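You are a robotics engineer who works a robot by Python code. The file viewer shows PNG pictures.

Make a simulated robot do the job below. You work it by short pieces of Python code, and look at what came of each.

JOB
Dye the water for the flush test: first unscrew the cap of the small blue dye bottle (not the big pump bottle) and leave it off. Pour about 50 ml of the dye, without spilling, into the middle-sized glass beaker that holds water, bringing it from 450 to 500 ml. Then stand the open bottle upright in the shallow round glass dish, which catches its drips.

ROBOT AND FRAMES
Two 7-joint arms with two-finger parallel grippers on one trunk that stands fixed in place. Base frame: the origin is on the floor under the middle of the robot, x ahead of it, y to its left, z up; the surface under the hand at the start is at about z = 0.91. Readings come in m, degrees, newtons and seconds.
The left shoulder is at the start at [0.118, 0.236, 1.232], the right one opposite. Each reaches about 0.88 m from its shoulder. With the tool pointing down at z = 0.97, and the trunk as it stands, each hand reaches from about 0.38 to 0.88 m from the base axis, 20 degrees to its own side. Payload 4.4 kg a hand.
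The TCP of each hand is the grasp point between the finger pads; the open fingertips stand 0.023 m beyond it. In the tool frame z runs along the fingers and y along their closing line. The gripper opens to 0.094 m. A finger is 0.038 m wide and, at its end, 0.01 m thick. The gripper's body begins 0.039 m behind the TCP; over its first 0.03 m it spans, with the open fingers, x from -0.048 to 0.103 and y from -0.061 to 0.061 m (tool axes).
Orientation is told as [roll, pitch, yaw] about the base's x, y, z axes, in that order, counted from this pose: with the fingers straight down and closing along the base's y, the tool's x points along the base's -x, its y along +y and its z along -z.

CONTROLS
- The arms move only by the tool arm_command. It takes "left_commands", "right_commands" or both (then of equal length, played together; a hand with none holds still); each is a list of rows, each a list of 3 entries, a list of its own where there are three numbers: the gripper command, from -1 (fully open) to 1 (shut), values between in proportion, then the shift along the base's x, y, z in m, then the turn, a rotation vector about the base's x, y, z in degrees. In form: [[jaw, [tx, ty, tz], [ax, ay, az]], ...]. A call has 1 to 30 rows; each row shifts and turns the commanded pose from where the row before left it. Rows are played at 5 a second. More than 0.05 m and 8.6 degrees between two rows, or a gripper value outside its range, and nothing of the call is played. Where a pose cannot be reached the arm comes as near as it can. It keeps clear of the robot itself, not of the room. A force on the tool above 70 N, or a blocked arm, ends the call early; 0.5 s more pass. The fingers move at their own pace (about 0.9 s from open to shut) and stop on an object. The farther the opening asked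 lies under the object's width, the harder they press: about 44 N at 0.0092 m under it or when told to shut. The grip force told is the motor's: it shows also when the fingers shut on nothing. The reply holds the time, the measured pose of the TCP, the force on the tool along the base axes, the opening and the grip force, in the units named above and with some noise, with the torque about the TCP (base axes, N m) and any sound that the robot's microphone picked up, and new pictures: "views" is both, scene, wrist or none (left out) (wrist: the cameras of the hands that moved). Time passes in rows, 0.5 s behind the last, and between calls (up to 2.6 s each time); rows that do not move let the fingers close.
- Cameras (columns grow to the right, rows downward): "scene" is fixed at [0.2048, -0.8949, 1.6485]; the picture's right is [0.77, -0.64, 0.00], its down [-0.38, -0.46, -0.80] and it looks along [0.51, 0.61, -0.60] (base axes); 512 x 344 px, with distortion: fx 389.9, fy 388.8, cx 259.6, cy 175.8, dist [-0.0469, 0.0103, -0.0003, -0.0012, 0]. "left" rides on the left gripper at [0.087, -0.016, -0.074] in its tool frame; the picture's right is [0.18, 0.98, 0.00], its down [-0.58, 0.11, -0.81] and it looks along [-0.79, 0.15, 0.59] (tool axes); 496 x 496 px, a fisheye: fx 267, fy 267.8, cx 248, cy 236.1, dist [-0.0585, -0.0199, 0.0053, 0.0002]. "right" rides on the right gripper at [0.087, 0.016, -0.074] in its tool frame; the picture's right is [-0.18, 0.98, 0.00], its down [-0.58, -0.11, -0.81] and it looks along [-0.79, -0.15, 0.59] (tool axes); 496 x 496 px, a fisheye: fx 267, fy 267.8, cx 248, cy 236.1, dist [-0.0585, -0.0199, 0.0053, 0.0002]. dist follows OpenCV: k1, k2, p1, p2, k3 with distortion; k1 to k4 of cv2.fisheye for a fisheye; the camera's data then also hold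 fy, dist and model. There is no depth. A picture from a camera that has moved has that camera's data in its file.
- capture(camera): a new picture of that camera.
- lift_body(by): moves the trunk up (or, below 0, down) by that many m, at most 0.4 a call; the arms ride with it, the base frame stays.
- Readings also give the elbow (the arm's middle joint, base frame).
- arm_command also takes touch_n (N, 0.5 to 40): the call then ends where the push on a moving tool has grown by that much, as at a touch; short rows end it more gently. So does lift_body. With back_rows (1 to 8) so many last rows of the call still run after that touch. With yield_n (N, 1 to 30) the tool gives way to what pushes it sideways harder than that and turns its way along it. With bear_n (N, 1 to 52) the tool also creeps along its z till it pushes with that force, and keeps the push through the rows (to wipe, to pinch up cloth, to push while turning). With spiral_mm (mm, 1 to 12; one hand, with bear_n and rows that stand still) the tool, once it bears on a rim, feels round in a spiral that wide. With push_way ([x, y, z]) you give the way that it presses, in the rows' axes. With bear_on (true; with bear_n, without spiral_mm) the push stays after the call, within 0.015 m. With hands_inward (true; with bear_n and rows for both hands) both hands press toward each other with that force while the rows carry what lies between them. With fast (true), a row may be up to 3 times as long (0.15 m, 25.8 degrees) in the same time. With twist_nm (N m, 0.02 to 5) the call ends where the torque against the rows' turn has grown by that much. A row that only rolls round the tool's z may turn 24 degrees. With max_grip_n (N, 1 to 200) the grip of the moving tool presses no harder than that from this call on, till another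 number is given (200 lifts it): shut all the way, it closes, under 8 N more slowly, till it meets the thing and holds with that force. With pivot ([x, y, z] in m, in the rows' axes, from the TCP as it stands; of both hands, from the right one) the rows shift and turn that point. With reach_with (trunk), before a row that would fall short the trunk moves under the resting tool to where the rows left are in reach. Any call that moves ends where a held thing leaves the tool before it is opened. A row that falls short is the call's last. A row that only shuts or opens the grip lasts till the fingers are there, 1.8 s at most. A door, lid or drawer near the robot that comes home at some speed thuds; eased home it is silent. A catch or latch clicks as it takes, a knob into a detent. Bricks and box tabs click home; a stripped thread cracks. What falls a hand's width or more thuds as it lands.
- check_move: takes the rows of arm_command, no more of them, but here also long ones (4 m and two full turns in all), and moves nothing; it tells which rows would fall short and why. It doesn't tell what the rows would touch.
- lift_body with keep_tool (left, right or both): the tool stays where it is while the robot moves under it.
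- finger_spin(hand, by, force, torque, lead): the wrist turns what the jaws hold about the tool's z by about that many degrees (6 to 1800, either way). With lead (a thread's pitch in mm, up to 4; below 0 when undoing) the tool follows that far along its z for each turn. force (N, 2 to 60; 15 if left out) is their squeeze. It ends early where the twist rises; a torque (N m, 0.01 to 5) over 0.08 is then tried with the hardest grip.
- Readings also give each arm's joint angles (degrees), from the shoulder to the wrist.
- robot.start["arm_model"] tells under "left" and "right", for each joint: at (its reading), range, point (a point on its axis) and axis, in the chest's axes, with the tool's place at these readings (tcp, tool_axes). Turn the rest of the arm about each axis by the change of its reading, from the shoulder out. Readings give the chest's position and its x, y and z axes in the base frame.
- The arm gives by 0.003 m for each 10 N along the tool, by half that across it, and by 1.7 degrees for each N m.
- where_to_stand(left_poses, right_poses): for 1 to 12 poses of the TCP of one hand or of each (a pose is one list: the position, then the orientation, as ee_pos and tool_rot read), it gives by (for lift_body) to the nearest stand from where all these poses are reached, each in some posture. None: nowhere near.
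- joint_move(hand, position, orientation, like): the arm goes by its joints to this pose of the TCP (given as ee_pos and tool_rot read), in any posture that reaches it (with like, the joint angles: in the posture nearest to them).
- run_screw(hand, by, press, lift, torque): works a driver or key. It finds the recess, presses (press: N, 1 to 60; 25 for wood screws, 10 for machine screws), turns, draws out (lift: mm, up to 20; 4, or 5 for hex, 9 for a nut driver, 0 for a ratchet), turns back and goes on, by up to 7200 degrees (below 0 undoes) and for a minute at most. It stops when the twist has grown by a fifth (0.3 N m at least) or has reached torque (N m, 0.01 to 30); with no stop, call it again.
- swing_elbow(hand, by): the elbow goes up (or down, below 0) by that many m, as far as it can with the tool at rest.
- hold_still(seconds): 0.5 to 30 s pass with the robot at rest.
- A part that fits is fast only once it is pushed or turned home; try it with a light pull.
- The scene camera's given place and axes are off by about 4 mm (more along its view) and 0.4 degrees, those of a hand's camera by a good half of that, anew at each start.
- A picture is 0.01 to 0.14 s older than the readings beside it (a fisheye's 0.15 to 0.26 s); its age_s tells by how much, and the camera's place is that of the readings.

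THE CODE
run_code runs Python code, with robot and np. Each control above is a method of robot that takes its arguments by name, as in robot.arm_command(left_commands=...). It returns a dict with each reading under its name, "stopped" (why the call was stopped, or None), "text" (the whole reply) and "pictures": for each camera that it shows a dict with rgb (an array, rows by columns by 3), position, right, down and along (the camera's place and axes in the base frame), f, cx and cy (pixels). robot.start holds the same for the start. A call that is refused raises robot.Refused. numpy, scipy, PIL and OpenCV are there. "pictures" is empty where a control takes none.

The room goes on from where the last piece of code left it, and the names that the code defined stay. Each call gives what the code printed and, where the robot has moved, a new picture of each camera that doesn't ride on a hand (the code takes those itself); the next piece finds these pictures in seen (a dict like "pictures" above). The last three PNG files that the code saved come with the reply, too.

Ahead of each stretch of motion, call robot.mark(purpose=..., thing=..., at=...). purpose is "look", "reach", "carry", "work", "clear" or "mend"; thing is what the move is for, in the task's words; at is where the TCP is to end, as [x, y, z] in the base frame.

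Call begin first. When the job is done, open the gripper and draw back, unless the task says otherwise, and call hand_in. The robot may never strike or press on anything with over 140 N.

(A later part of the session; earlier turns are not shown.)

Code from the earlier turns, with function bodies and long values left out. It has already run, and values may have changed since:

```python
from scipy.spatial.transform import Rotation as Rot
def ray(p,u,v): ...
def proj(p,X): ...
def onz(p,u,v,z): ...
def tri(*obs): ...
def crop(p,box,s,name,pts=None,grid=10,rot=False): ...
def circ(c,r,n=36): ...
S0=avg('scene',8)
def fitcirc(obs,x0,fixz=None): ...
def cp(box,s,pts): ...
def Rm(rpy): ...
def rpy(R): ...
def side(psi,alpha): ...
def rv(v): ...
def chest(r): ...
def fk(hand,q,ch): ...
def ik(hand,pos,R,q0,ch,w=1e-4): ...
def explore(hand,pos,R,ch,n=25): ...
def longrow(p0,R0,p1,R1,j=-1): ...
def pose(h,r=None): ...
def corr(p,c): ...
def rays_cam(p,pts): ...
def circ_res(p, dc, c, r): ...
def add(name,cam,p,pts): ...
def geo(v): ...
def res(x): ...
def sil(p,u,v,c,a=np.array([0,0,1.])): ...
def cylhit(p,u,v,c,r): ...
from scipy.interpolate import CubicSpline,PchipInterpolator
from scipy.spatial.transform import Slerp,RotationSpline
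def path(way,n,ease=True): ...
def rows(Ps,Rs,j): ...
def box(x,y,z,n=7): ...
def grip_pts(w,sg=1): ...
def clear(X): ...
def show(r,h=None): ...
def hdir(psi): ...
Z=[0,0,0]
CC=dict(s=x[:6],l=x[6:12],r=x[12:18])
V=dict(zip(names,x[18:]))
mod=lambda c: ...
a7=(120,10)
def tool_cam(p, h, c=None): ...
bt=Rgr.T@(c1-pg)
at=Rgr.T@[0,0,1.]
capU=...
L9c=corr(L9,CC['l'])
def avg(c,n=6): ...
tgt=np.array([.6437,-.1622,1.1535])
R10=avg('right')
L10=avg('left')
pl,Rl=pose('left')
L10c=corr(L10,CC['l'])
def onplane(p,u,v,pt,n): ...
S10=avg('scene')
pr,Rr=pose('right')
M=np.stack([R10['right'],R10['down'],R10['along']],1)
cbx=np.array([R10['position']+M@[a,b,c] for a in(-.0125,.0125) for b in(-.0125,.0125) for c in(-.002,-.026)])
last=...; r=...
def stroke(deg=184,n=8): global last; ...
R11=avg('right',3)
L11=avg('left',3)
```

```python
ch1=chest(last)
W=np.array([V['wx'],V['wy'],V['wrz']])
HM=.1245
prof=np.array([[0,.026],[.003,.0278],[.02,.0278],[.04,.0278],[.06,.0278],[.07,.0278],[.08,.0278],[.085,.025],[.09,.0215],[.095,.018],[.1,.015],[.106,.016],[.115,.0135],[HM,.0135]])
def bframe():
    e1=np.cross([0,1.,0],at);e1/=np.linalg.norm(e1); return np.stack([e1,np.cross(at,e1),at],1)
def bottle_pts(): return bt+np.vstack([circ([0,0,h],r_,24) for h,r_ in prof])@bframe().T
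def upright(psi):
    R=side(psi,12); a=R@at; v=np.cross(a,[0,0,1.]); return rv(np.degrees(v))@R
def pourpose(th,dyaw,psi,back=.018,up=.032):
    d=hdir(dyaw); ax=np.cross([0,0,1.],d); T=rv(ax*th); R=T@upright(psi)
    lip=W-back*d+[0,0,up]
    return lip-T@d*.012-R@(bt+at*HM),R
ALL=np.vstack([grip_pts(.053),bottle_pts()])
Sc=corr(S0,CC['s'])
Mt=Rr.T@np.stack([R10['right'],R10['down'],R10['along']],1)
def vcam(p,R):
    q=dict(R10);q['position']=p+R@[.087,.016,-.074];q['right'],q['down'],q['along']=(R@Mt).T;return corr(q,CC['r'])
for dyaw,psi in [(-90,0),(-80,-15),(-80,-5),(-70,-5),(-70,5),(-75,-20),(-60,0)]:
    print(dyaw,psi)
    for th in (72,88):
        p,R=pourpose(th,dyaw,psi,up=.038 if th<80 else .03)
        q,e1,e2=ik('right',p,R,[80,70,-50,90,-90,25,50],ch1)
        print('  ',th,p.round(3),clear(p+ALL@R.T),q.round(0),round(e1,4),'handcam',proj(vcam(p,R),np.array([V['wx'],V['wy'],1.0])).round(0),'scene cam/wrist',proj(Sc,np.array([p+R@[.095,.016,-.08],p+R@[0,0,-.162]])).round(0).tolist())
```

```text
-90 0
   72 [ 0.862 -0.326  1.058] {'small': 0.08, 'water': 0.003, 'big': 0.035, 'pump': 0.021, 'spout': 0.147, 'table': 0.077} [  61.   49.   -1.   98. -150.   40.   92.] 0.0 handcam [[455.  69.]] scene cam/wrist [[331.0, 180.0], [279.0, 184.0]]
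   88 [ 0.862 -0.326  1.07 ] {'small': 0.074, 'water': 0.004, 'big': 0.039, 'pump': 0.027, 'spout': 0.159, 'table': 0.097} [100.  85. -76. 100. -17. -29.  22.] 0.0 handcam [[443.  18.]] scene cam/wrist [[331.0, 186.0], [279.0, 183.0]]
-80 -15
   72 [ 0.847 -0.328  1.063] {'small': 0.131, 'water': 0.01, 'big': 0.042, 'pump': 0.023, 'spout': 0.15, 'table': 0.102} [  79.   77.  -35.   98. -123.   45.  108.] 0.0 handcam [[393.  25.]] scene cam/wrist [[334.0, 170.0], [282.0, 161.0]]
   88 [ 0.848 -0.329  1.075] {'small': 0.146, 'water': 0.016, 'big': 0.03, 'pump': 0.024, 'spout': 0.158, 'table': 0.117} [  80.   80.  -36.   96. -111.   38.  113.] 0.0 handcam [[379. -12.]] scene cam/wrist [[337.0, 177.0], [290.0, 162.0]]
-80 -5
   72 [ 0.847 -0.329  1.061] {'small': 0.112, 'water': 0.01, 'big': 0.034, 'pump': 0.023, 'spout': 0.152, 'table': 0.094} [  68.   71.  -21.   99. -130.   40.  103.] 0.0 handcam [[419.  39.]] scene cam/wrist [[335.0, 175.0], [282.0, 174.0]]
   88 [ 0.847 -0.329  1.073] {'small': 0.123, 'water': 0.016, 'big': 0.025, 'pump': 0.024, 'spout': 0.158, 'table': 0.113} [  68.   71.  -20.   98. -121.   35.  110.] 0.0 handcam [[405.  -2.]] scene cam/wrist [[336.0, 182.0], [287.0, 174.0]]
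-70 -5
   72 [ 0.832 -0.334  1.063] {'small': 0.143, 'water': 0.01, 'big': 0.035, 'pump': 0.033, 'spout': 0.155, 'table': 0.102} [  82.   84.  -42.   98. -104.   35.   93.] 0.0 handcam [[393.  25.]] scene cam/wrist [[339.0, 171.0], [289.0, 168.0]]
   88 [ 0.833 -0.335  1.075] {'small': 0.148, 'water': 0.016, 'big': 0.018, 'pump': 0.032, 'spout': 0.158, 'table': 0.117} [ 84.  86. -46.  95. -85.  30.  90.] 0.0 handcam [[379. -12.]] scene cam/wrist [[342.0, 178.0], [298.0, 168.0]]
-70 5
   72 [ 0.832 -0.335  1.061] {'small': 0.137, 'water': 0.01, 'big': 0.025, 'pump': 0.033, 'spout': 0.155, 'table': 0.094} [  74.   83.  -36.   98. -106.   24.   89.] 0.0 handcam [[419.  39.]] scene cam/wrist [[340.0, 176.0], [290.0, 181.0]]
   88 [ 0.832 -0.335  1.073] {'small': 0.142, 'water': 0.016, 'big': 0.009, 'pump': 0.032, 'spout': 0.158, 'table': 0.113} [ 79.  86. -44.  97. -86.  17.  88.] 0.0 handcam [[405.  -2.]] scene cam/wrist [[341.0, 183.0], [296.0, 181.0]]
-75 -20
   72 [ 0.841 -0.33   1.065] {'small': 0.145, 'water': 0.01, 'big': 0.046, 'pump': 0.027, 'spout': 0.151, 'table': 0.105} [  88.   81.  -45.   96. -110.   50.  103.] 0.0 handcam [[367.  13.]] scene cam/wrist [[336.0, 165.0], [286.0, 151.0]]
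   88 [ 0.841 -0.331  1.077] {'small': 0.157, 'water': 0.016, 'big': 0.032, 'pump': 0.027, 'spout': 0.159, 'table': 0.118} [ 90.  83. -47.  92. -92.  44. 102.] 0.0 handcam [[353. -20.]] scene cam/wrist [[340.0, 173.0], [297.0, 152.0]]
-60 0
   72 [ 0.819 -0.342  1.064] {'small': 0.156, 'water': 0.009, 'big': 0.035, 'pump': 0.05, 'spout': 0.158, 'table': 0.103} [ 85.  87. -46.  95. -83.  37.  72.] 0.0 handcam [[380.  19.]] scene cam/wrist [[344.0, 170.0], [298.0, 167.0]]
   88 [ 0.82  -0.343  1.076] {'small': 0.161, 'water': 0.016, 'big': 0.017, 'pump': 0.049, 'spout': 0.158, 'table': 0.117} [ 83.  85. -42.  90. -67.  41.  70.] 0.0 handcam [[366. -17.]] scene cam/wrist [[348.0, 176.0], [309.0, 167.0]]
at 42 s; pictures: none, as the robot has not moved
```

```python
pl,Rl=pose('left');pr,Rr=pose('right')
CP=np.array([.672,-.105,.937])
y0=last['left_tool_rot'][2]; y1=-45
n=22
Pl,_=path([(pl,Rl),(pl+[0,0,.028],Rl),(pl+[.008,.02,.04],Rl),(CP+[0,0,.24],Rl),(CP+[0,0,.16],Rl),(CP+[0,0,.012],Rl)],30)
# timing: rise first, wait for the bottle to leave, then sink
tt=np.array([0,4,8,15,21,30]); wp=np.array([pl,pl+[0,0,.026],pl+[.005,.012,.04],CP+[0,0,.255],CP+[0,0,.17],CP+[0,0,.012]])
Pl=PchipInterpolator(np.r_[tt,33],np.vstack([wp,wp[-1]]))(np.arange(31))
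yw=PchipInterpolator([0,4,7,17,21,30],[y0,y0,y0-30,y1+30,y1,y1])(np.arange(31))
lr=[[1,(Pl[i+1]-Pl[i]).tolist(),[0,0,float(yw[i+1]-yw[i])]] for i in range(30)]
print(np.diff(yw).round(1),np.linalg.norm(np.diff(Pl,axis=0),axis=1).max())
pp=np.array([.785,-.33,1.08]);Rpp=upright(36)
Ps,Rs=path([(pr,Rr),(pp,Rpp)],17)
rr=[[1,Z,Z]]*5+rows(Ps,Rs,1)+[[1,Z,Z]]*8
for p,R in zip(Ps[::4].tolist()+[Ps[-1]],list(Rs[::4])+[Rs[-1]]): print(np.round(p,3),clear(p+ALL@R.T))
print(min(clear(p+grip_pts(.029,-1)@Rm([0,0,y]).T)['spout'] for p,y in zip(Pl,yw)))
t=robot.check_move(right_commands=rr,left_commands=lr)['text'];print(t)
```

```text
[  0.    0.    0.    0.   -5.2 -11.8 -13.  -13.  -15.1 -16.7 -17.7 -18.1
 -17.9 -17.1 -15.7 -13.7 -11.1 -10.1  -9.7  -7.3  -2.9   0.    0.    0.
   0.    0.    0.    0.    0.    0. ] 0.023386854493242293
[ 0.64  -0.172  1.071] {'small': 0.033, 'water': 0.203, 'big': 0.214, 'pump': 0.144, 'spout': 0.106, 'table': 0.107}
[ 0.665 -0.199  1.072] {'small': 0.032, 'water': 0.177, 'big': 0.197, 'pump': 0.117, 'spout': 0.102, 'table': 0.108}
[ 0.707 -0.245  1.075] {'small': 0.04, 'water': 0.126, 'big': 0.159, 'pump': 0.086, 'spout': 0.105, 'table': 0.111}
[ 0.751 -0.293  1.078] {'small': 0.073, 'water': 0.075, 'big': 0.109, 'pump': 0.072, 'spout': 0.129, 'table': 0.114}
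[ 0.781 -0.326  1.08 ] {'small': 0.103, 'water': 0.044, 'big': 0.076, 'pump': 0.074, 'spout': 0.153, 'table': 0.116}
[ 0.785 -0.33   1.08 ] {'small': 0.106, 'water': 0.039, 'big': 0.072, 'pump': 0.075, 'spout': 0.157, 'table': 0.116}
0.041
every row is in reach
at 42 s; pictures: scene
```

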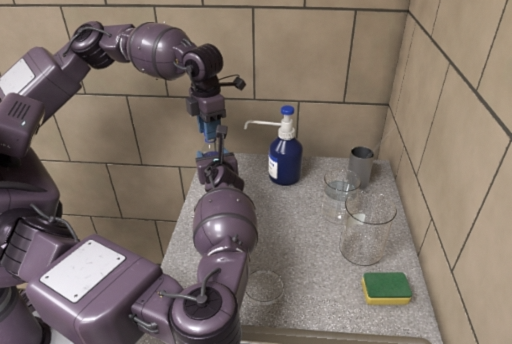

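```python
CP=np.array([.662,-.11,.937])
wp=np.array([pl,pl+[0,0,.026],pl+[.004,.012,.04],CP+[0,0,.255],CP+[0,0,.17],CP+[0,0,.010]])
Pl=PchipInterpolator(np.r_[tt,33],np.vstack([wp,wp[-1]]))(np.arange(31))
lr=[[1,(Pl[i+1]-Pl[i]).tolist(),[0,0,float(yw[i+1]-yw[i])]] for i in range(30)]
robot.mark(purpose='carry',thing='cap of the dye bottle',at=CP.tolist())
r=robot.arm_command(left_commands=lr[:2],touch_n=5); last=r; print(r['stopped'],r['left_force'])
if not r['stopped']:
    r=robot.arm_command(left_commands=lr[2:],right_commands=rr[2:]); last=r; show(r)
if not r['stopped']:
    r=robot.arm_command(left_commands=[[1,[0,0,-.002],Z]]*8,touch_n=2.5); last=r; show(r,'left')
R12=avg('right',10);L12=avg('left',4)
crop(L12,(0,0,496,496),2,'a.png',grid=50);crop(R12,(0,0,496,496),2,'b.png',grid=50);crop(R12,(120,10,380,290),4,'c.png',grid=20)
```

```text
None [0.1, -0.3, 0.2]
Traceback (most recent call last):
  File "code30", line 9, in <module>
    r=robot.arm_command(left_commands=lr[2:],right_commands=rr[2:]); last=r; show(r)
Refused: row 4 steps farther than a row can; nothing moved
at 43 s; pictures: scene
```

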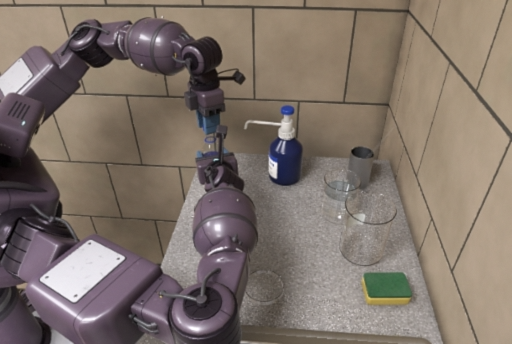

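```python
dy=np.r_[0,0,3,6,[8.2]*25,2.0]; print(dy.sum())
lr=[[1,(Pl[i+1]-Pl[i]).tolist(),[0,0,-float(dy[i])]] for i in range(30)]
t=robot.check_move(right_commands=rr[2:],left_commands=lr[2:])['text'];print(t)
assert t.startswith('every')
r=robot.arm_command(left_commands=lr[2:],right_commands=rr[2:]); last=r; show(r)
if not r['stopped']:
    r=robot.arm_command(left_commands=[[1,[0,0,-.002],Z]]*8,touch_n=2.5); last=r; show(r,'left')
R12=avg('right',10);L12=avg('left',4)
crop(L12,(0,0,496,496),2,'a.png',grid=50);crop(R12,(0,0,496,496),2,'b.png',grid=50);crop(R12,(120,10,380,290),4,'c.png',grid=20)
```

```text
215.99999999999994
every row is in reach
t: 49.4
left_ee_pos: [0.6595, -0.1093, 0.9467]
left_tool_rot: [-0.1, 0.4, -44.8]
left_force: [0.6, 0.2, -0.4]
left_ft_torque: [-0.01, 0.0, -0.03]
left_grip_width: 0.0288
left_grasp_force: 21.3
left_joint angles: [120.3, 29.8, -79.1, 85.8, -86.4, 86.8, -142.8]
left_elbow: [0.5804, 0.2286, 1.129]
right_ee_pos: [0.7849, -0.33, 1.0802]
right_tool_rot: [-1.2, 78.0, -145.1]
right_force: [0.5, 0.4, -1.8]
right_ft_torque: [0.02, -0.05, 0.03]
right_grip_width: 0.053
right_grasp_force: 44.0
right_joint angles: [85.9, 95.6, -58.0, 104.9, -50.6, 6.6, -32.9]
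right_elbow: [0.3482, -0.5809, 1.1511]
left joints allow a turn about the tool's z of: [30.0, -350.0]
right joints allow a turn about the tool's z of: [320.0, -160.0]
chest position: [0.1587, 0.0001, 1.1017]
t: 51.5
left_ee_pos: [0.661, -0.1102, 0.9353]
left_tool_rot: [-0.1, 0.4, -44.7]
left_force: [0.3, -0.4, 0.9]
left_ft_torque: [0.01, -0.01, -0.03]
left_grip_width: 0.0288
left_grasp_force: 21.4
left_joint angles: [119.5, 29.5, -79.6, 85.8, -87.2, 86.1, -142.6]
left_elbow: [0.5807, 0.2255, 1.1237]
left joints allow a turn about the tool's z of: [30.0, -310.0]
chest position: [0.1589, 0.0, 1.1015]
stopped in row 8 (left hand): the force on the tool changed by as much as was asked; the commanded pose now lies on the row's line, as far along as the tool got
at 51 s; pictures: scene, a.png, b.png, c.png
```

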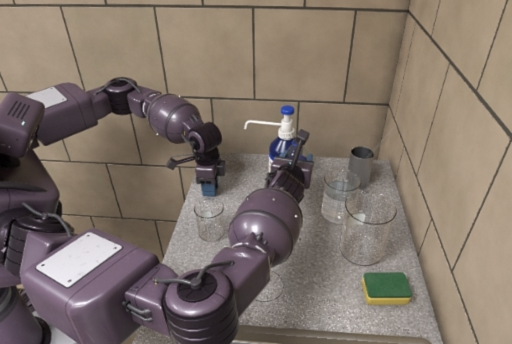

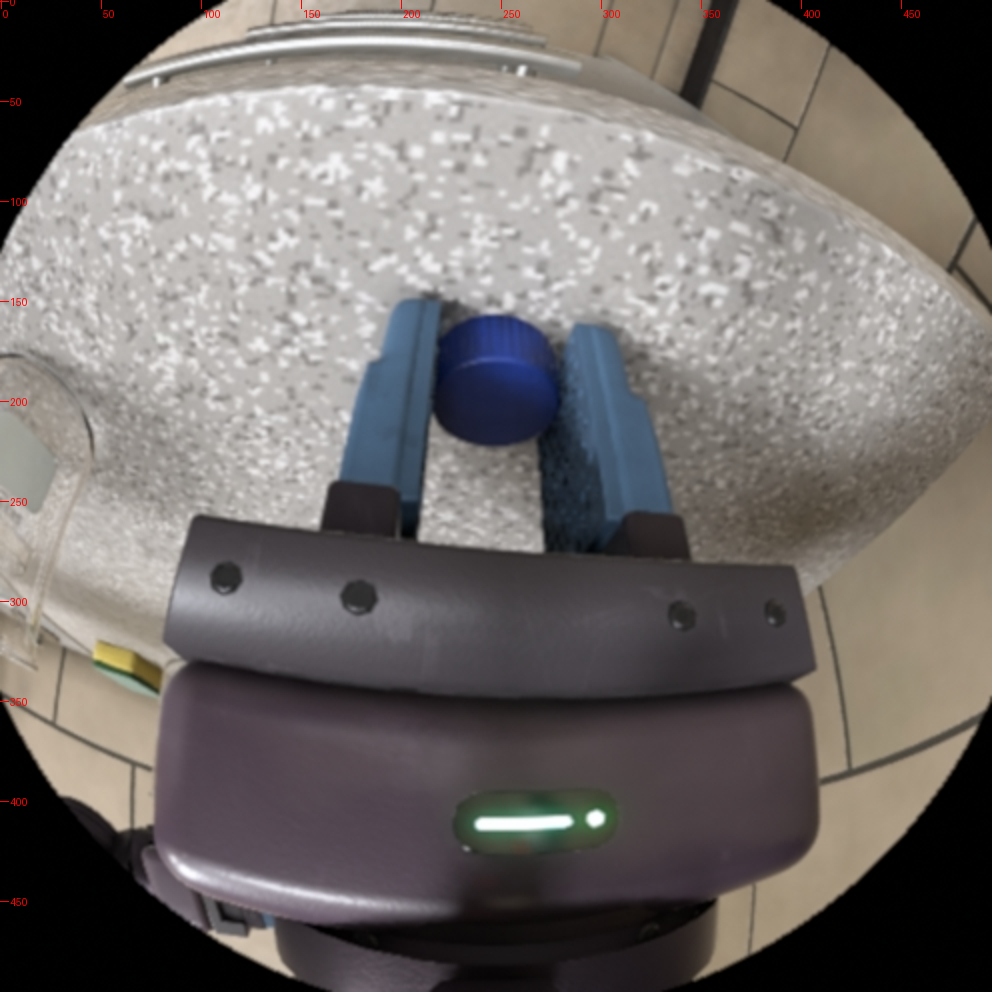

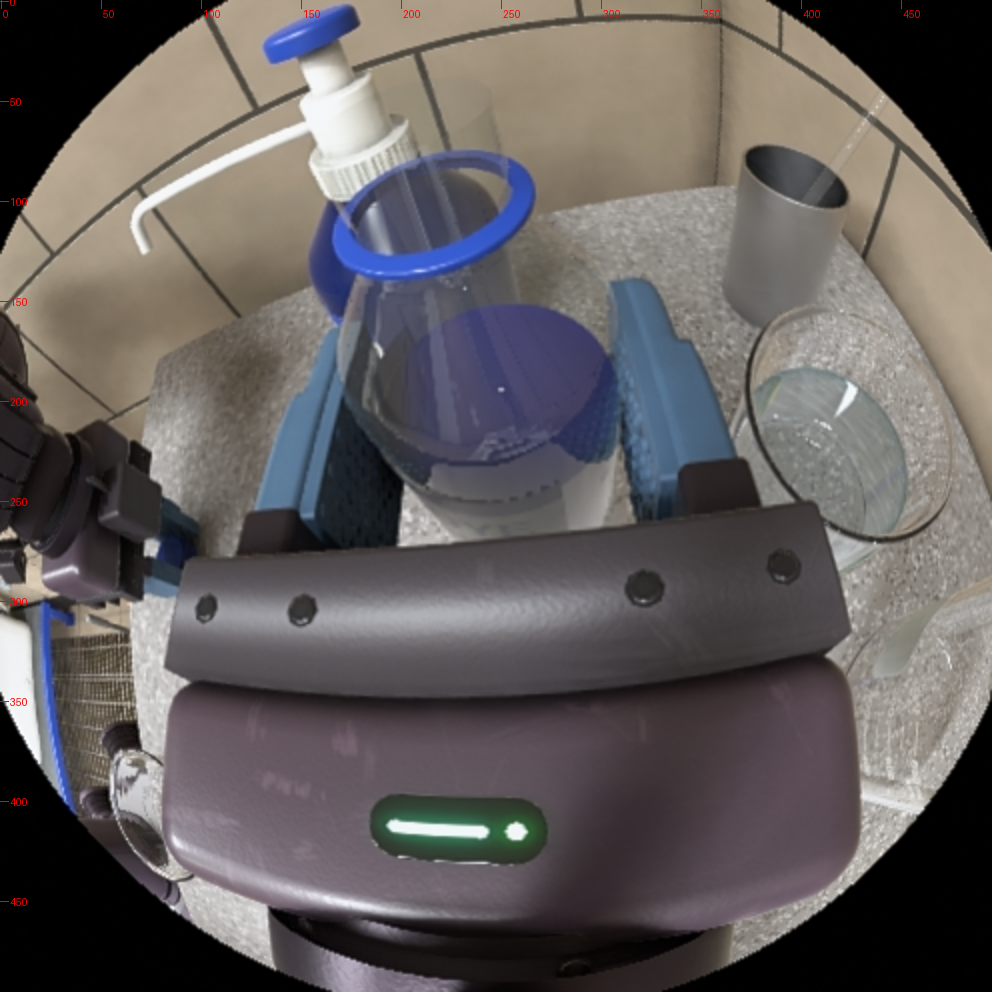

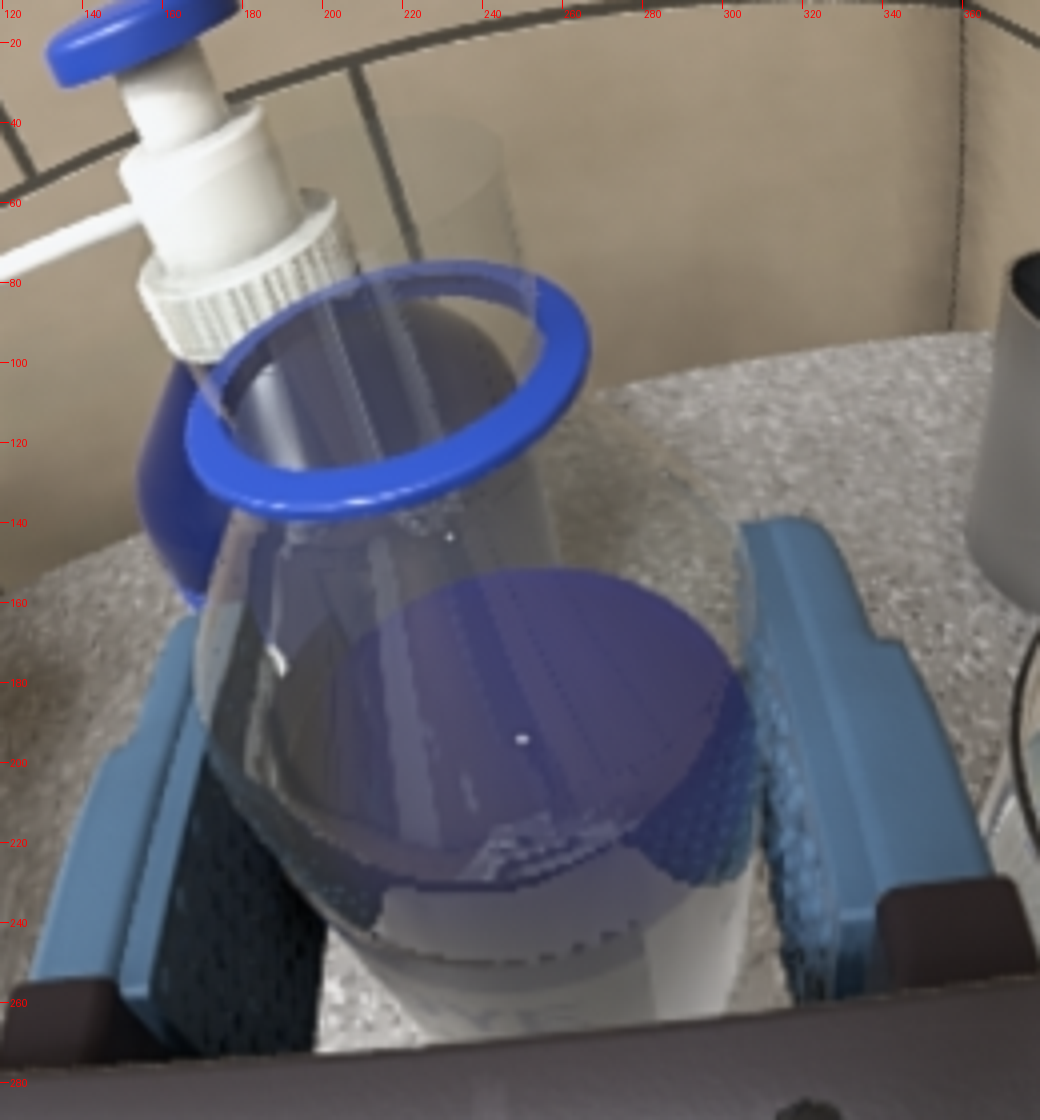

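```python
pl,Rl=pose('left')
pk=np.array([.668,-.135,1.025]);Rk=Rm([0,-44,-58])
Pl,Rls=path([(pl,Rl),(pl+[0,0,.03],Rl),(pk,Rk)],12)
lr=[[-.2,Z,Z]]+rows(Pl,Rls,np.r_[np.linspace(-.3,-1,6),[-1]*6])
print(max(np.linalg.norm(w[2]) for w in lr))
t=robot.check_move(left_commands=lr)['text'];print(t)
print(ik('left',pk,Rk,last['left_joint angles'],ch1))
assert t.startswith('every')
robot.mark(purpose='clear',thing='cap of the dye bottle',at=pk.tolist())
r=robot.arm_command(left_commands=lr); last=r; show(r)
L13=avg('left',16);S13=avg('scene',16);R13=avg('right',12)
crop(L13,(0,0,496,496),2,'a.png',grid=50)
u,v=proj(corr(L13,CC['l']),W)[0].astype(int); LB=(u-60,v-70,u+60,v+60); print(LB)
crop(L13,LB,8,'b.png')
crop(corr(R13,CC['r']),(350,135,496,295),6,'c.png',pts=np.vstack([circ(W,.047),circ([V['wx'],V['wy'],V['wsz']],.0429)]))
```

```text
6.227933391384214
every row is in reach
(array([ 113.68695275,   40.23712276,  -67.89003622,  105.5290026 ,
       -114.47302369,   59.03032883, -141.77421704]), np.float64(7.362658315902143e-07), np.float64(0.0020646627752891455))
t: 55.0
left_ee_pos: [0.667, -0.1348, 1.0248]
left_tool_rot: [0.5, -44.1, -58.6]
left_force: [-0.1, -0.6, -0.7]
left_ft_torque: [0.0, -0.03, 0.0]
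left_grip_width: 0.0937
left_grasp_force: 0.1
left_joint angles: [115.3, 40.9, -70.2, 105.5, -113.9, 57.2, -141.2]
left_elbow: [0.5764, 0.3064, 1.1187]
right_ee_pos: [0.7853, -0.3305, 1.0803]
right_tool_rot: [-1.2, 78.1, -145.2]
right_force: [-0.2, -0.7, -1.5]
right_ft_torque: [-0.03, 0.0, 0.0]
right_grip_width: 0.053
right_grasp_force: 43.4
right_joint angles: [85.9, 95.6, -58.0, 104.9, -50.6, 6.6, -33.0]
right_elbow: [0.3482, -0.5809, 1.1511]
left joints allow a turn about the tool's z of: [40.0, -340.0]
chest position: [0.159, 0.0, 1.1015]
(np.int64(175), np.int64(138), np.int64(295), np.int64(268))
at 55 s; pictures: scene, a.png, b.png, c.png
```

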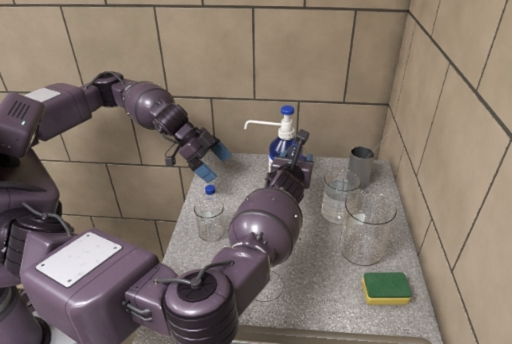

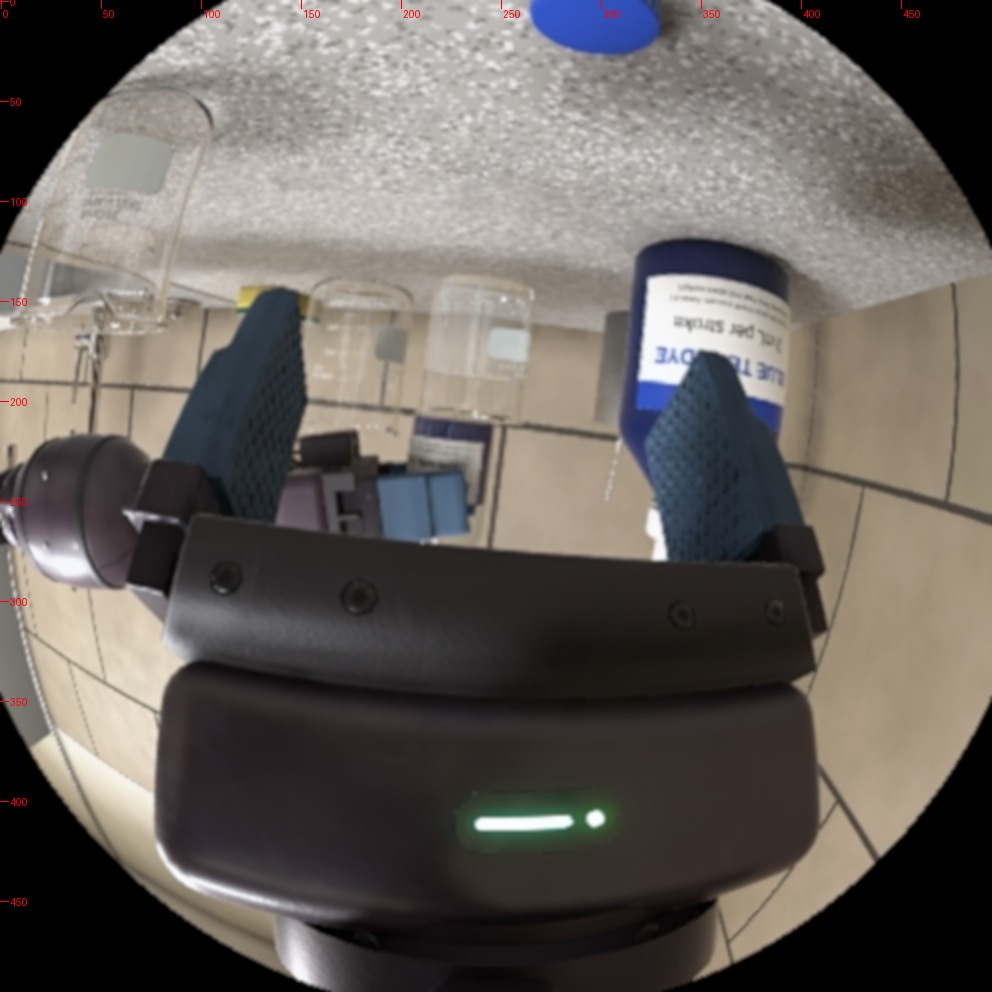

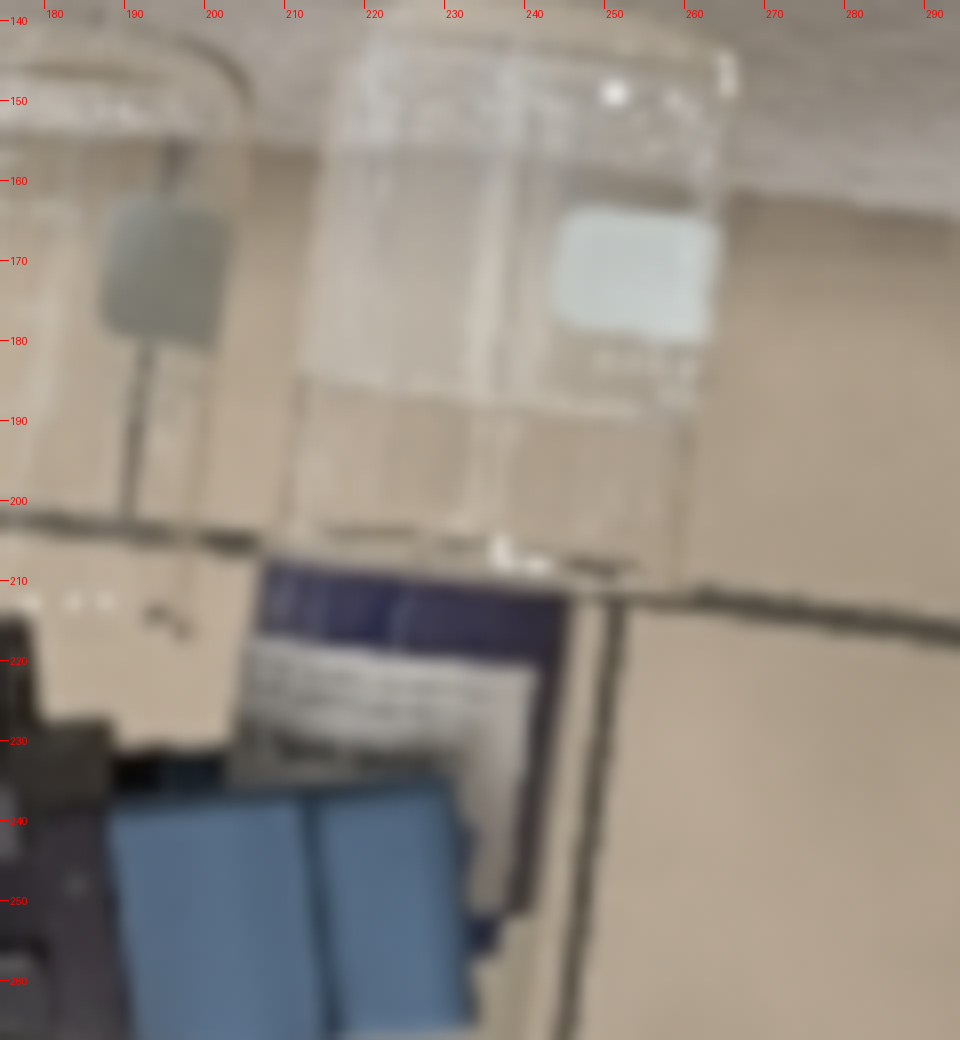

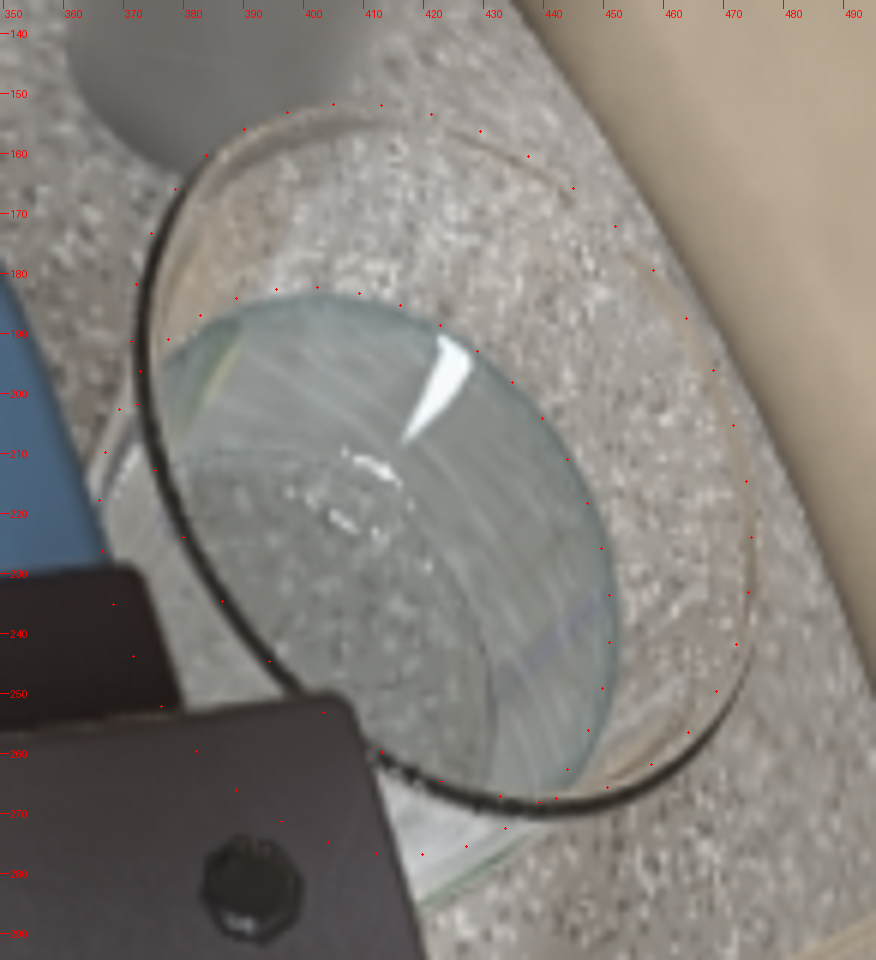

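```python
pr,Rr=pose('right');cb=pr+Rr@bt
R13c=corr(R13,CC['r']);L13c=corr(L13,CC['l'])
for uv in cp(a7,4,[(503,160),(520,240),(545,340),(180,345),(215,400),(150,285),(550,540),(615,405),(680,460),(735,520),(232,520),(205,590),(195,670)]): print(np.round(uv),sil(R13c,*uv,cb))
print('liq top left cam',[sil(L13c,*uv,cb) for uv in cp(LB,8,[(495,950),(572,597),(262,560),(532,912)])])
print('water',[cylhit(L13c,*uv,np.array([W[0],W[1],V['tz']]),.0429) for uv in cp(LB,8,[(360,385),(450,396),(560,407)])])
q=dict(R13c);q['rgb']=np.clip((R13['rgb'].astype(float)-135)*3+128,0,255).astype(np.uint8)
crop(q,(130,20,330,230),5,'a.png',pts=np.vstack([circ(cb+[0,0,.1235],.0122),circ(cb+[0,0,.098],.0122),circ(cb+[0,0,.08],.027)]))
# volume model
def mkvol(ri=.0258,hs=.080,hn=.099,rn=.0108,hm=.1235,h0=.0015):
    g=np.arange(-.027,.027,.0005)+.00025; h=np.arange(h0,hm,.0005)+.00025
    rad=np.interp(h,[0,hs,hn,hm],[ri,ri,rn,rn]); wdt=2*np.sqrt(np.maximum(rad[:,None]**2-g[None]**2,0))*.0005**2*1e6
    def vol(th,head=0):
        t=np.radians(th); z=(h[:,None]-hm)*np.cos(t)-(g[None]-rn)*np.sin(t)
        return float((wdt*np.clip((head-z)/.0005+.5,0,1)).sum())
    return vol
vol=mkvol()
print([(t,round(vol(t))) for t in range(66,96,2)], np.pi*.0258**2*(.054-.0015)*1e6)
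```

```text
[245.  50.] (0.013, 0.1217)
[250.  70.] (0.0128, 0.1145)
[256.  94.] (0.013, 0.1048)
[164.  96.] (-0.0123, 0.1157)
[173. 110.] (-0.0119, 0.1097)
[157.  81.] (-0.0122, 0.1216)
[257. 144.] (0.0096, 0.0816)
[273. 111.] (0.0173, 0.0978)
[290. 124.] (0.0219, 0.0922)
[303. 140.] (0.0262, 0.0864)
[178. 140.] (-0.015, 0.0989)
[171. 157.] (-0.0198, 0.095)
[168. 177.] (-0.0241, 0.0895)
liq top left cam [(-0.0158, 0.0624), (-0.0214, 0.0039), (0.0287, 0.0036), (-0.021, 0.0553)]
water [np.float64(0.08581440757705316), np.float64(0.08658819821190067), np.float64(0.08623649642849063)]
[(66, 170), (68, 165), (70, 159), (72, 151), (74, 141), (76, 130), (78, 118), (80, 105), (82, 92), (84, 80), (86, 67), (88, 55), (90, 43), (92, 32), (94, 22)] 109.78641103161426
at 55 s; pictures: a.png
```

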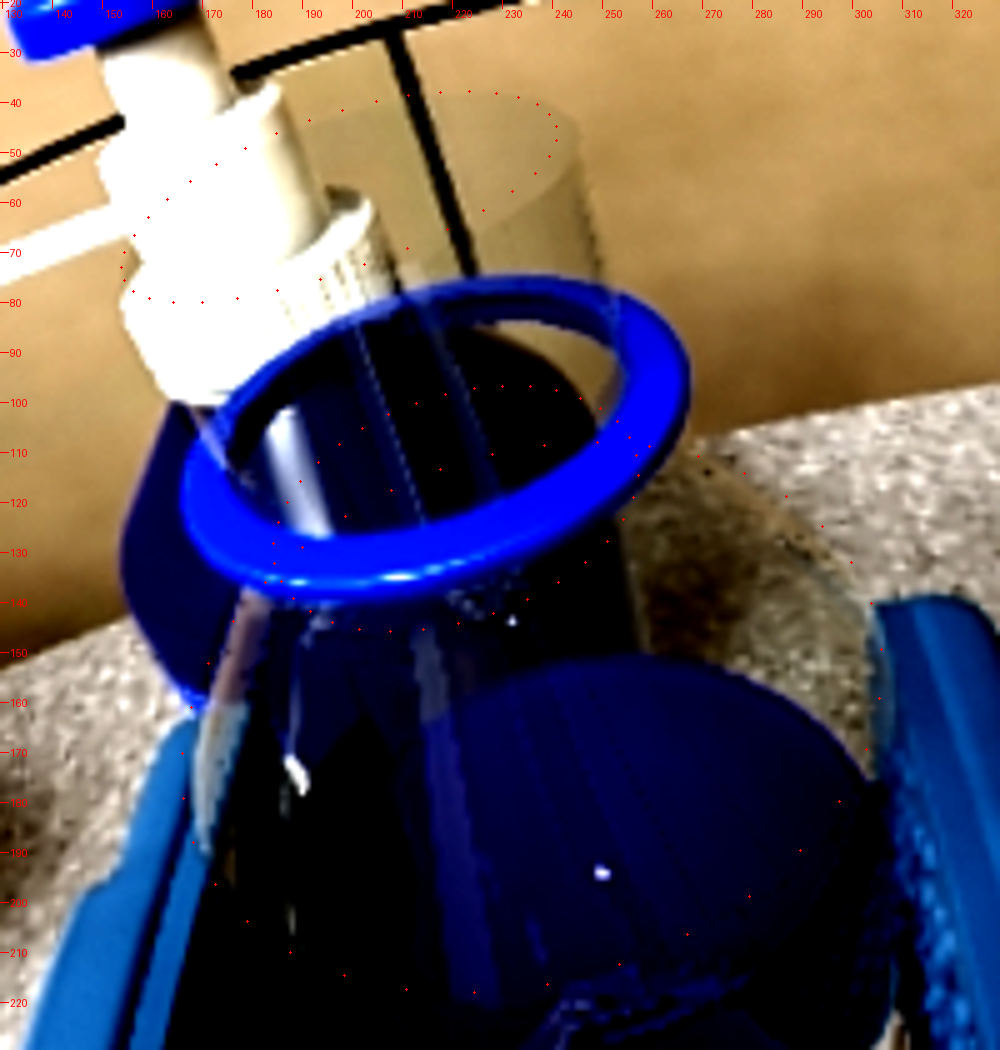

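```python
HM=.1233
prof=np.array([[0,.026],[.003,.0278],[.02,.0278],[.04,.0278],[.06,.0278],[.07,.0278],[.078,.0278],[.085,.0278],[.09,.024],[.095,.020],[.1,.016],[.106,.016],[.115,.013],[HM,.013]])
ALL=np.vstack([grip_pts(.053),bottle_pts()])
DY,PSI=-72,-8
def PP(th): return pourpose(th,DY,PSI,back=float(np.interp(th,[55,70,90],[.026,.017,.016])),up=float(np.interp(th,[55,73,80,90],[.064,.040,.033,.027])))
def tiltpose(th,p0,psi0):
    if th>=55: return PP(th)
    s=th/55; ax=np.cross([0,0,1.],hdir(DY))
    return p0+(PP(55)[0]-p0)*s, rv(ax*th)@upright(psi0+(PSI-psi0)*(3*s*s-2*s**3)*.5+(PSI-psi0)*s*.5)
ths=PchipInterpolator([0,3,14,20,26],[0,7,52,67,73])(np.arange(27))
TP=[tiltpose(t_,pp,36) for t_ in ths]
q=np.array(last['right_joint angles'])
for t_,(p,R) in zip(ths,TP):
    q,e1,e2=ik('right',p,R,q,ch1,3e-4)
    print(round(t_,1),p.round(3),clear(p+ALL@R.T),q.round(0))
for t_ in (78,82,86,90): p,R=PP(t_); print(t_,p.round(3),clear(p+ALL@R.T))
rr=rows([a for a,b in TP],[b for a,b in TP],1); print(max(np.linalg.norm(w[2]) for w in rr))
print(robot.check_move(right_commands=rr+[longrow(*PP(73),*PP(90),1)])['text'])
```

```text
0.0 [ 0.785 -0.33   1.08 ] {'small': 0.106, 'water': 0.039, 'big': 0.072, 'pump': 0.075, 'spout': 0.157, 'table': 0.116} [ 86.  96. -58. 105. -51.   6. -33.]
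2.1 [ 0.787 -0.33   1.08 ] {'small': 0.106, 'water': 0.038, 'big': 0.073, 'pump': 0.073, 'spout': 0.157, 'table': 0.115} [ 87.  96. -59. 105. -50.   5. -31.]
4.4 [ 0.789 -0.33   1.079] {'small': 0.105, 'water': 0.036, 'big': 0.074, 'pump': 0.071, 'spout': 0.158, 'table': 0.114} [ 89.  96. -62. 105. -50.   4. -29.]
7.0 [ 0.791 -0.33   1.079] {'small': 0.105, 'water': 0.035, 'big': 0.076, 'pump': 0.068, 'spout': 0.159, 'table': 0.112} [ 94.  96. -68. 106. -49.   1. -27.]
10.1 [ 0.794 -0.33   1.078] {'small': 0.104, 'water': 0.033, 'big': 0.077, 'pump': 0.065, 'spout': 0.157, 'table': 0.111} [101.  96. -77. 106. -45.  -2. -27.]
13.8 [ 0.798 -0.33   1.077] {'small': 0.105, 'water': 0.031, 'big': 0.079, 'pump': 0.061, 'spout': 0.157, 'table': 0.109} [110.  96. -87. 106. -37.  -6. -29.]
17.9 [ 0.801 -0.33   1.076] {'small': 0.107, 'water': 0.029, 'big': 0.08, 'pump': 0.058, 'spout': 0.156, 'table': 0.108} [117.  96. -96. 107. -27. -10. -33.]
22.3 [ 0.805 -0.33   1.075] {'small': 0.107, 'water': 0.027, 'big': 0.081, 'pump': 0.055, 'spout': 0.156, 'table': 0.105} [ 123.   95. -103.  107.  -17.  -13.  -36.]
26.9 [ 0.809 -0.33   1.074] {'small': 0.109, 'water': 0.025, 'big': 0.08, 'pump': 0.051, 'spout': 0.155, 'table': 0.102} [ 128.   94. -108.  107.   -7.  -16.  -39.]
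31.6 [ 0.814 -0.33   1.073] {'small': 0.115, 'water': 0.022, 'big': 0.079, 'pump': 0.047, 'spout': 0.148, 'table': 0.101} [ 133.   92. -113.  107.    2.  -19.  -41.]
36.2 [ 0.818 -0.33   1.072] {'small': 0.12, 'water': 0.02, 'big': 0.08, 'pump': 0.044, 'spout': 0.143, 'table': 0.101} [ 137.   91. -117.  107.   11.  -21.  -42.]
40.7 [ 0.822 -0.33   1.072] {'small': 0.124, 'water': 0.017, 'big': 0.08, 'pump': 0.041, 'spout': 0.14, 'table': 0.102} [ 140.   89. -120.  106.   19.  -22.  -44.]
44.9 [ 0.826 -0.33   1.071] {'small': 0.126, 'water': 0.014, 'big': 0.081, 'pump': 0.039, 'spout': 0.138, 'table': 0.101} [ 143.   88. -123.  105.   27.  -22.  -45.]
48.7 [ 0.829 -0.33   1.07 ] {'small': 0.129, 'water': 0.011, 'big': 0.082, 'pump': 0.036, 'spout': 0.137, 'table': 0.102} [ 145.   87. -125.  103.   34.  -22.  -46.]
52.0 [ 0.832 -0.33   1.069] {'small': 0.132, 'water': 0.008, 'big': 0.078, 'pump': 0.034, 'spout': 0.138, 'table': 0.102} [ 147.   86. -128.  102.   39.  -20.  -46.]
55.0 [ 0.835 -0.33   1.069] {'small': 0.136, 'water': 0.007, 'big': 0.073, 'pump': 0.033, 'spout': 0.139, 'table': 0.102} [ 148.   85. -130.  101.   44.  -19.  -47.]
57.9 [ 0.835 -0.331  1.068] {'small': 0.138, 'water': 0.007, 'big': 0.067, 'pump': 0.032, 'spout': 0.142, 'table': 0.103} [ 149.   85. -130.  100.   47.  -17.  -47.]
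60.7 [ 0.835 -0.331  1.068] {'small': 0.139, 'water': 0.008, 'big': 0.061, 'pump': 0.032, 'spout': 0.144, 'table': 0.104} [ 149.   85. -131.  100.   49.  -15.  -47.]
63.2 [ 0.835 -0.332  1.067] {'small': 0.141, 'water': 0.008, 'big': 0.055, 'pump': 0.032, 'spout': 0.147, 'table': 0.105} [ 150.   84. -132.   99.   52.  -13.  -47.]
65.3 [ 0.836 -0.333  1.067] {'small': 0.142, 'water': 0.009, 'big': 0.051, 'pump': 0.032, 'spout': 0.15, 'table': 0.106} [ 150.   84. -133.   99.   54.  -11.  -47.]
67.0 [ 0.836 -0.333  1.067] {'small': 0.144, 'water': 0.01, 'big': 0.047, 'pump': 0.032, 'spout': 0.152, 'table': 0.106} [ 151.   84. -135.   98.   56.  -10.  -48.]
68.4 [ 0.836 -0.334  1.067] {'small': 0.145, 'water': 0.01, 'big': 0.045, 'pump': 0.032, 'spout': 0.154, 'table': 0.106} [ 152.   84. -136.   98.   58.   -9.  -48.]
69.7 [ 0.836 -0.334  1.067] {'small': 0.145, 'water': 0.01, 'big': 0.042, 'pump': 0.033, 'spout': 0.156, 'table': 0.106} [ 152.   83. -137.   98.   59.   -7.  -48.]
70.9 [ 0.836 -0.335  1.067] {'small': 0.145, 'water': 0.011, 'big': 0.04, 'pump': 0.032, 'spout': 0.157, 'table': 0.106} [ 153.   83. -138.   98.   61.   -6.  -48.]
71.9 [ 0.836 -0.334  1.067] {'small': 0.145, 'water': 0.012, 'big': 0.038, 'pump': 0.032, 'spout': 0.157, 'table': 0.106} [ 154.   83. -139.   97.   62.   -5.  -47.]
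72.6 [ 0.836 -0.334  1.067] {'small': 0.145, 'water': 0.012, 'big': 0.037, 'pump': 0.032, 'spout': 0.157, 'table': 0.106} [ 154.   83. -140.   97.   62.   -4.  -47.]
73.0 [ 0.836 -0.334  1.067] {'small': 0.145, 'water': 0.012, 'big': 0.036, 'pump': 0.032, 'spout': 0.157, 'table': 0.106} [ 154.   82. -140.   97.   63.   -4.  -47.]
78 [ 0.836 -0.335  1.068] {'small': 0.145, 'water': 0.01, 'big': 0.03, 'pump': 0.031, 'spout': 0.157, 'table': 0.109}
82 [ 0.836 -0.335  1.07 ] {'small': 0.146, 'water': 0.01, 'big': 0.025, 'pump': 0.031, 'spout': 0.159, 'table': 0.111}
86 [ 0.837 -0.336  1.072] {'small': 0.148, 'water': 0.01, 'big': 0.02, 'pump': 0.032, 'spout': 0.161, 'table': 0.114}
90 [ 0.837 -0.337  1.075] {'small': 0.15, 'water': 0.011, 'big': 0.016, 'pump': 0.032, 'spout': 0.163, 'table': 0.116}
6.587475953875497
every row is in reach
at 55 s; pictures: scene
```

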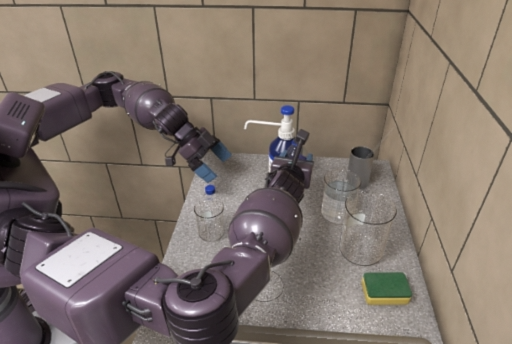

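```python
DY,PSI=-68,-7
def PP(th): return pourpose(th,DY,PSI,back=float(np.interp(th,[55,70,90],[.024,.016,.015])),up=float(np.interp(th,[55,73,80,90],[.072,.042,.034,.028])))
Rsl=Slerp([0,73],Rot.from_matrix([Rpp,PP(73)[1]]))
def tiltpose(th):
    if th>=73: return PP(th)
    s=th/73; a=np.sin(s*np.pi/2)
    p=pp+(PP(73)[0]-pp)*np.array([a,a,s**2])
    return p,Rsl(th).as_matrix()
ths=PchipInterpolator([0,3,13,19,24],[0,7,50,66,73])(np.arange(25))
TP=[tiltpose(t_) for t_ in ths]
q=np.array(last['right_joint angles'])
def tilt(R): return np.degrees(np.arccos((R@at)[2]))
for t_,(p,R) in list(zip(ths,TP))[::2]+[(t_,PP(t_)) for t_ in (78,82,86,90)]:
    q,e1,e2=ik('right',p,R,q,ch1,3e-4)
    print(round(tilt(R),1),p.round(3),(p+R@(bt+at*HM)-W).round(3),clear(p+ALL@R.T),q.round(0))
rr=rows([a for a,b in TP],[b for a,b in TP],1); print(max(np.linalg.norm(w[2]) for w in rr))
print(robot.check_move(right_commands=rr+[longrow(*PP(73),*PP(90),1)])['text'])
```

```text
0.0 [ 0.785 -0.33   1.08 ] [-0.08   0.093  0.119] {'small': 0.106, 'water': 0.039, 'big': 0.072, 'pump': 0.075, 'spout': 0.157, 'table': 0.116} [ 86.  96. -58. 105. -51.   6. -33.]
4.4 [ 0.789 -0.331  1.08 ] [-0.072  0.088  0.119] {'small': 0.108, 'water': 0.036, 'big': 0.074, 'pump': 0.072, 'spout': 0.158, 'table': 0.114} [ 94.  96. -68. 105. -53.   5. -25.]
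10.5 [ 0.795 -0.332  1.08 ] [-0.061  0.081  0.118] {'small': 0.112, 'water': 0.032, 'big': 0.075, 'pump': 0.069, 'spout': 0.16, 'table': 0.112} [108.  97. -83. 105. -54.   3. -16.]
18.8 [ 0.803 -0.333  1.079] [-0.047  0.071  0.114] {'small': 0.121, 'water': 0.028, 'big': 0.075, 'pump': 0.063, 'spout': 0.159, 'table': 0.109} [ 126.   95. -105.  104.  -48.   -0.  -10.]
28.6 [ 0.811 -0.335  1.078] [-0.032  0.059  0.108] {'small': 0.136, 'water': 0.024, 'big': 0.072, 'pump': 0.057, 'spout': 0.161, 'table': 0.107} [ 140.   93. -121.  102.  -39.   -2.   -5.]
38.4 [ 0.818 -0.336  1.077] [-0.021  0.048  0.099] {'small': 0.152, 'water': 0.02, 'big': 0.066, 'pump': 0.052, 'spout': 0.158, 'table': 0.107} [ 148.   90. -131.  101.  -31.   -2.    1.]
47.1 [ 0.824 -0.337  1.076] [-0.013  0.039  0.09 ] {'small': 0.16, 'water': 0.016, 'big': 0.063, 'pump': 0.047, 'spout': 0.157, 'table': 0.107} [ 152.   87. -137.   99.  -25.   -1.    6.]
53.7 [ 0.827 -0.337  1.074] [-0.009  0.032  0.082] {'small': 0.162, 'water': 0.012, 'big': 0.063, 'pump': 0.044, 'spout': 0.157, 'table': 0.108} [ 155.   85. -141.   98.  -20.   -0.   11.]
59.5 [ 0.829 -0.338  1.073] [-0.007  0.027  0.074] {'small': 0.16, 'water': 0.007, 'big': 0.063, 'pump': 0.042, 'spout': 0.157, 'table': 0.109} [ 157.   83. -144.   98.  -16.    1.   15.]
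64.4 [ 0.83  -0.338  1.072] [-0.006  0.023  0.067] {'small': 0.156, 'water': 0.007, 'big': 0.054, 'pump': 0.04, 'spout': 0.157, 'table': 0.11} [ 158.   82. -146.   97.  -13.    2.   18.]
68.0 [ 0.831 -0.338  1.071] [-0.006  0.021  0.061] {'small': 0.153, 'water': 0.009, 'big': 0.047, 'pump': 0.039, 'spout': 0.157, 'table': 0.11} [ 159.   81. -147.   96.  -14.    3.   24.]
70.9 [ 0.831 -0.338  1.07 ] [-0.007  0.019  0.057] {'small': 0.151, 'water': 0.01, 'big': 0.041, 'pump': 0.038, 'spout': 0.158, 'table': 0.109} [ 159.   81. -147.   96.  -21.    4.   35.]
73.0 [ 0.831 -0.338  1.069] [-0.007  0.018  0.053] {'small': 0.15, 'water': 0.012, 'big': 0.038, 'pump': 0.038, 'spout': 0.158, 'table': 0.109} [ 159.   81. -147.   96.  -25.    5.   42.]
78.0 [ 0.831 -0.338  1.07 ] [-0.007  0.017  0.048] {'small': 0.151, 'water': 0.011, 'big': 0.03, 'pump': 0.037, 'spout': 0.159, 'table': 0.111} [ 155.   83. -142.   95.  -23.    8.   41.]
82.0 [ 0.831 -0.339  1.071] [-0.006  0.016  0.045] {'small': 0.152, 'water': 0.01, 'big': 0.025, 'pump': 0.037, 'spout': 0.16, 'table': 0.113} [ 153.   84. -138.   94.  -21.   10.   41.]
86.0 [ 0.832 -0.339  1.074] [-0.006  0.015  0.042] {'small': 0.155, 'water': 0.011, 'big': 0.02, 'pump': 0.037, 'spout': 0.161, 'table': 0.116} [ 150.   85. -134.   93.  -18.   13.   41.]
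90.0 [ 0.832 -0.341  1.077] [-0.006  0.014  0.04 ] {'small': 0.158, 'water': 0.011, 'big': 0.015, 'pump': 0.038, 'spout': 0.163, 'table': 0.117} [ 147.   86. -130.   92.  -15.   15.   40.]
5.603235907963803
every row is in reach
at 55 s; pictures: scene
```

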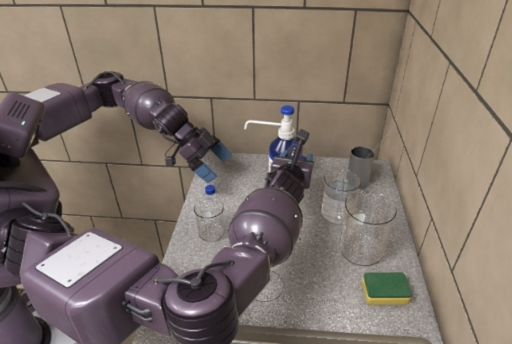

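```python
def tiltpose(th):
    if th>=73: return PP(th)
    s=th/73; a=np.sin(s*np.pi/2)
    p=pp+(PP(73)[0]-pp)*np.array([a,a,s**5])
    return p,Rsl(th).as_matrix()
TP=[tiltpose(t_) for t_ in ths]
print(min(clear(p+ALL@R.T)['water'] for p,R in TP))
rr=rows([a for a,b in TP],[b for a,b in TP],1)
robot.mark(purpose='work',thing='pour the dye into the middle-sized beaker of water',at=PP(86)[0].tolist())
def err(tp):
    p,R=pose('right'); return (p-tp[0]).round(4),Rot.from_matrix(R@tp[1].T).as_rotvec(degrees=True).round(2),round(tilt(R),2)
r=robot.arm_command(right_commands=rr[:12]); last=r; e=err(TP[12]); print(e,r['right_joint angles'],r['stopped'])
if np.linalg.norm(e[0])<.003 and np.linalg.norm(e[1])<1.5 and not r['stopped']:
    r=robot.arm_command(right_commands=rr[12:]); last=r; print(err(TP[-1]))
show(r,'right')
def look(n=4):
    global Lx,Rx,Sx
    Rx=avg('right',n);Lx=avg('left',n);Sx=avg('scene',n)
    crop(Rx,(0,0,496,496),2,'a.png',grid=50);crop(Lx,(175,130,295,275),7,'b.png',rot=True);crop(Sx,(280,130,400,240),8,'c.png')
look()
```

```text
0.008
(array([ 0.0004, -0.0008,  0.0001]), array([0.19, 0.07, 0.07]), np.float64(47.26)) [152.2, 86.7, -136.9, 99.0, -32.5, -1.0, 14.4] None
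(array([0.    , 0.0005, 0.0005]), array([-0.08,  0.14, -0.03]), np.float64(72.98))
t: 60.8
right_ee_pos: [0.8311, -0.3375, 1.0697]
right_tool_rot: [-58.3, 10.8, 122.6]
right_force: [0.1, 0.6, -2.1]
right_ft_torque: [-0.03, 0.04, 0.01]
right_grip_width: 0.053
right_grasp_force: 44.2
right_joint angles: [159.0, 79.9, -147.8, 95.3, -18.7, 4.4, 35.9]
right_elbow: [0.4076, -0.4943, 1.2991]
right joints allow a turn about the tool's z of: [140.0, -260.0]
chest position: [0.1589, 0.0, 1.1016]
at 61 s; pictures: scene, a.png, b.png, c.png
```

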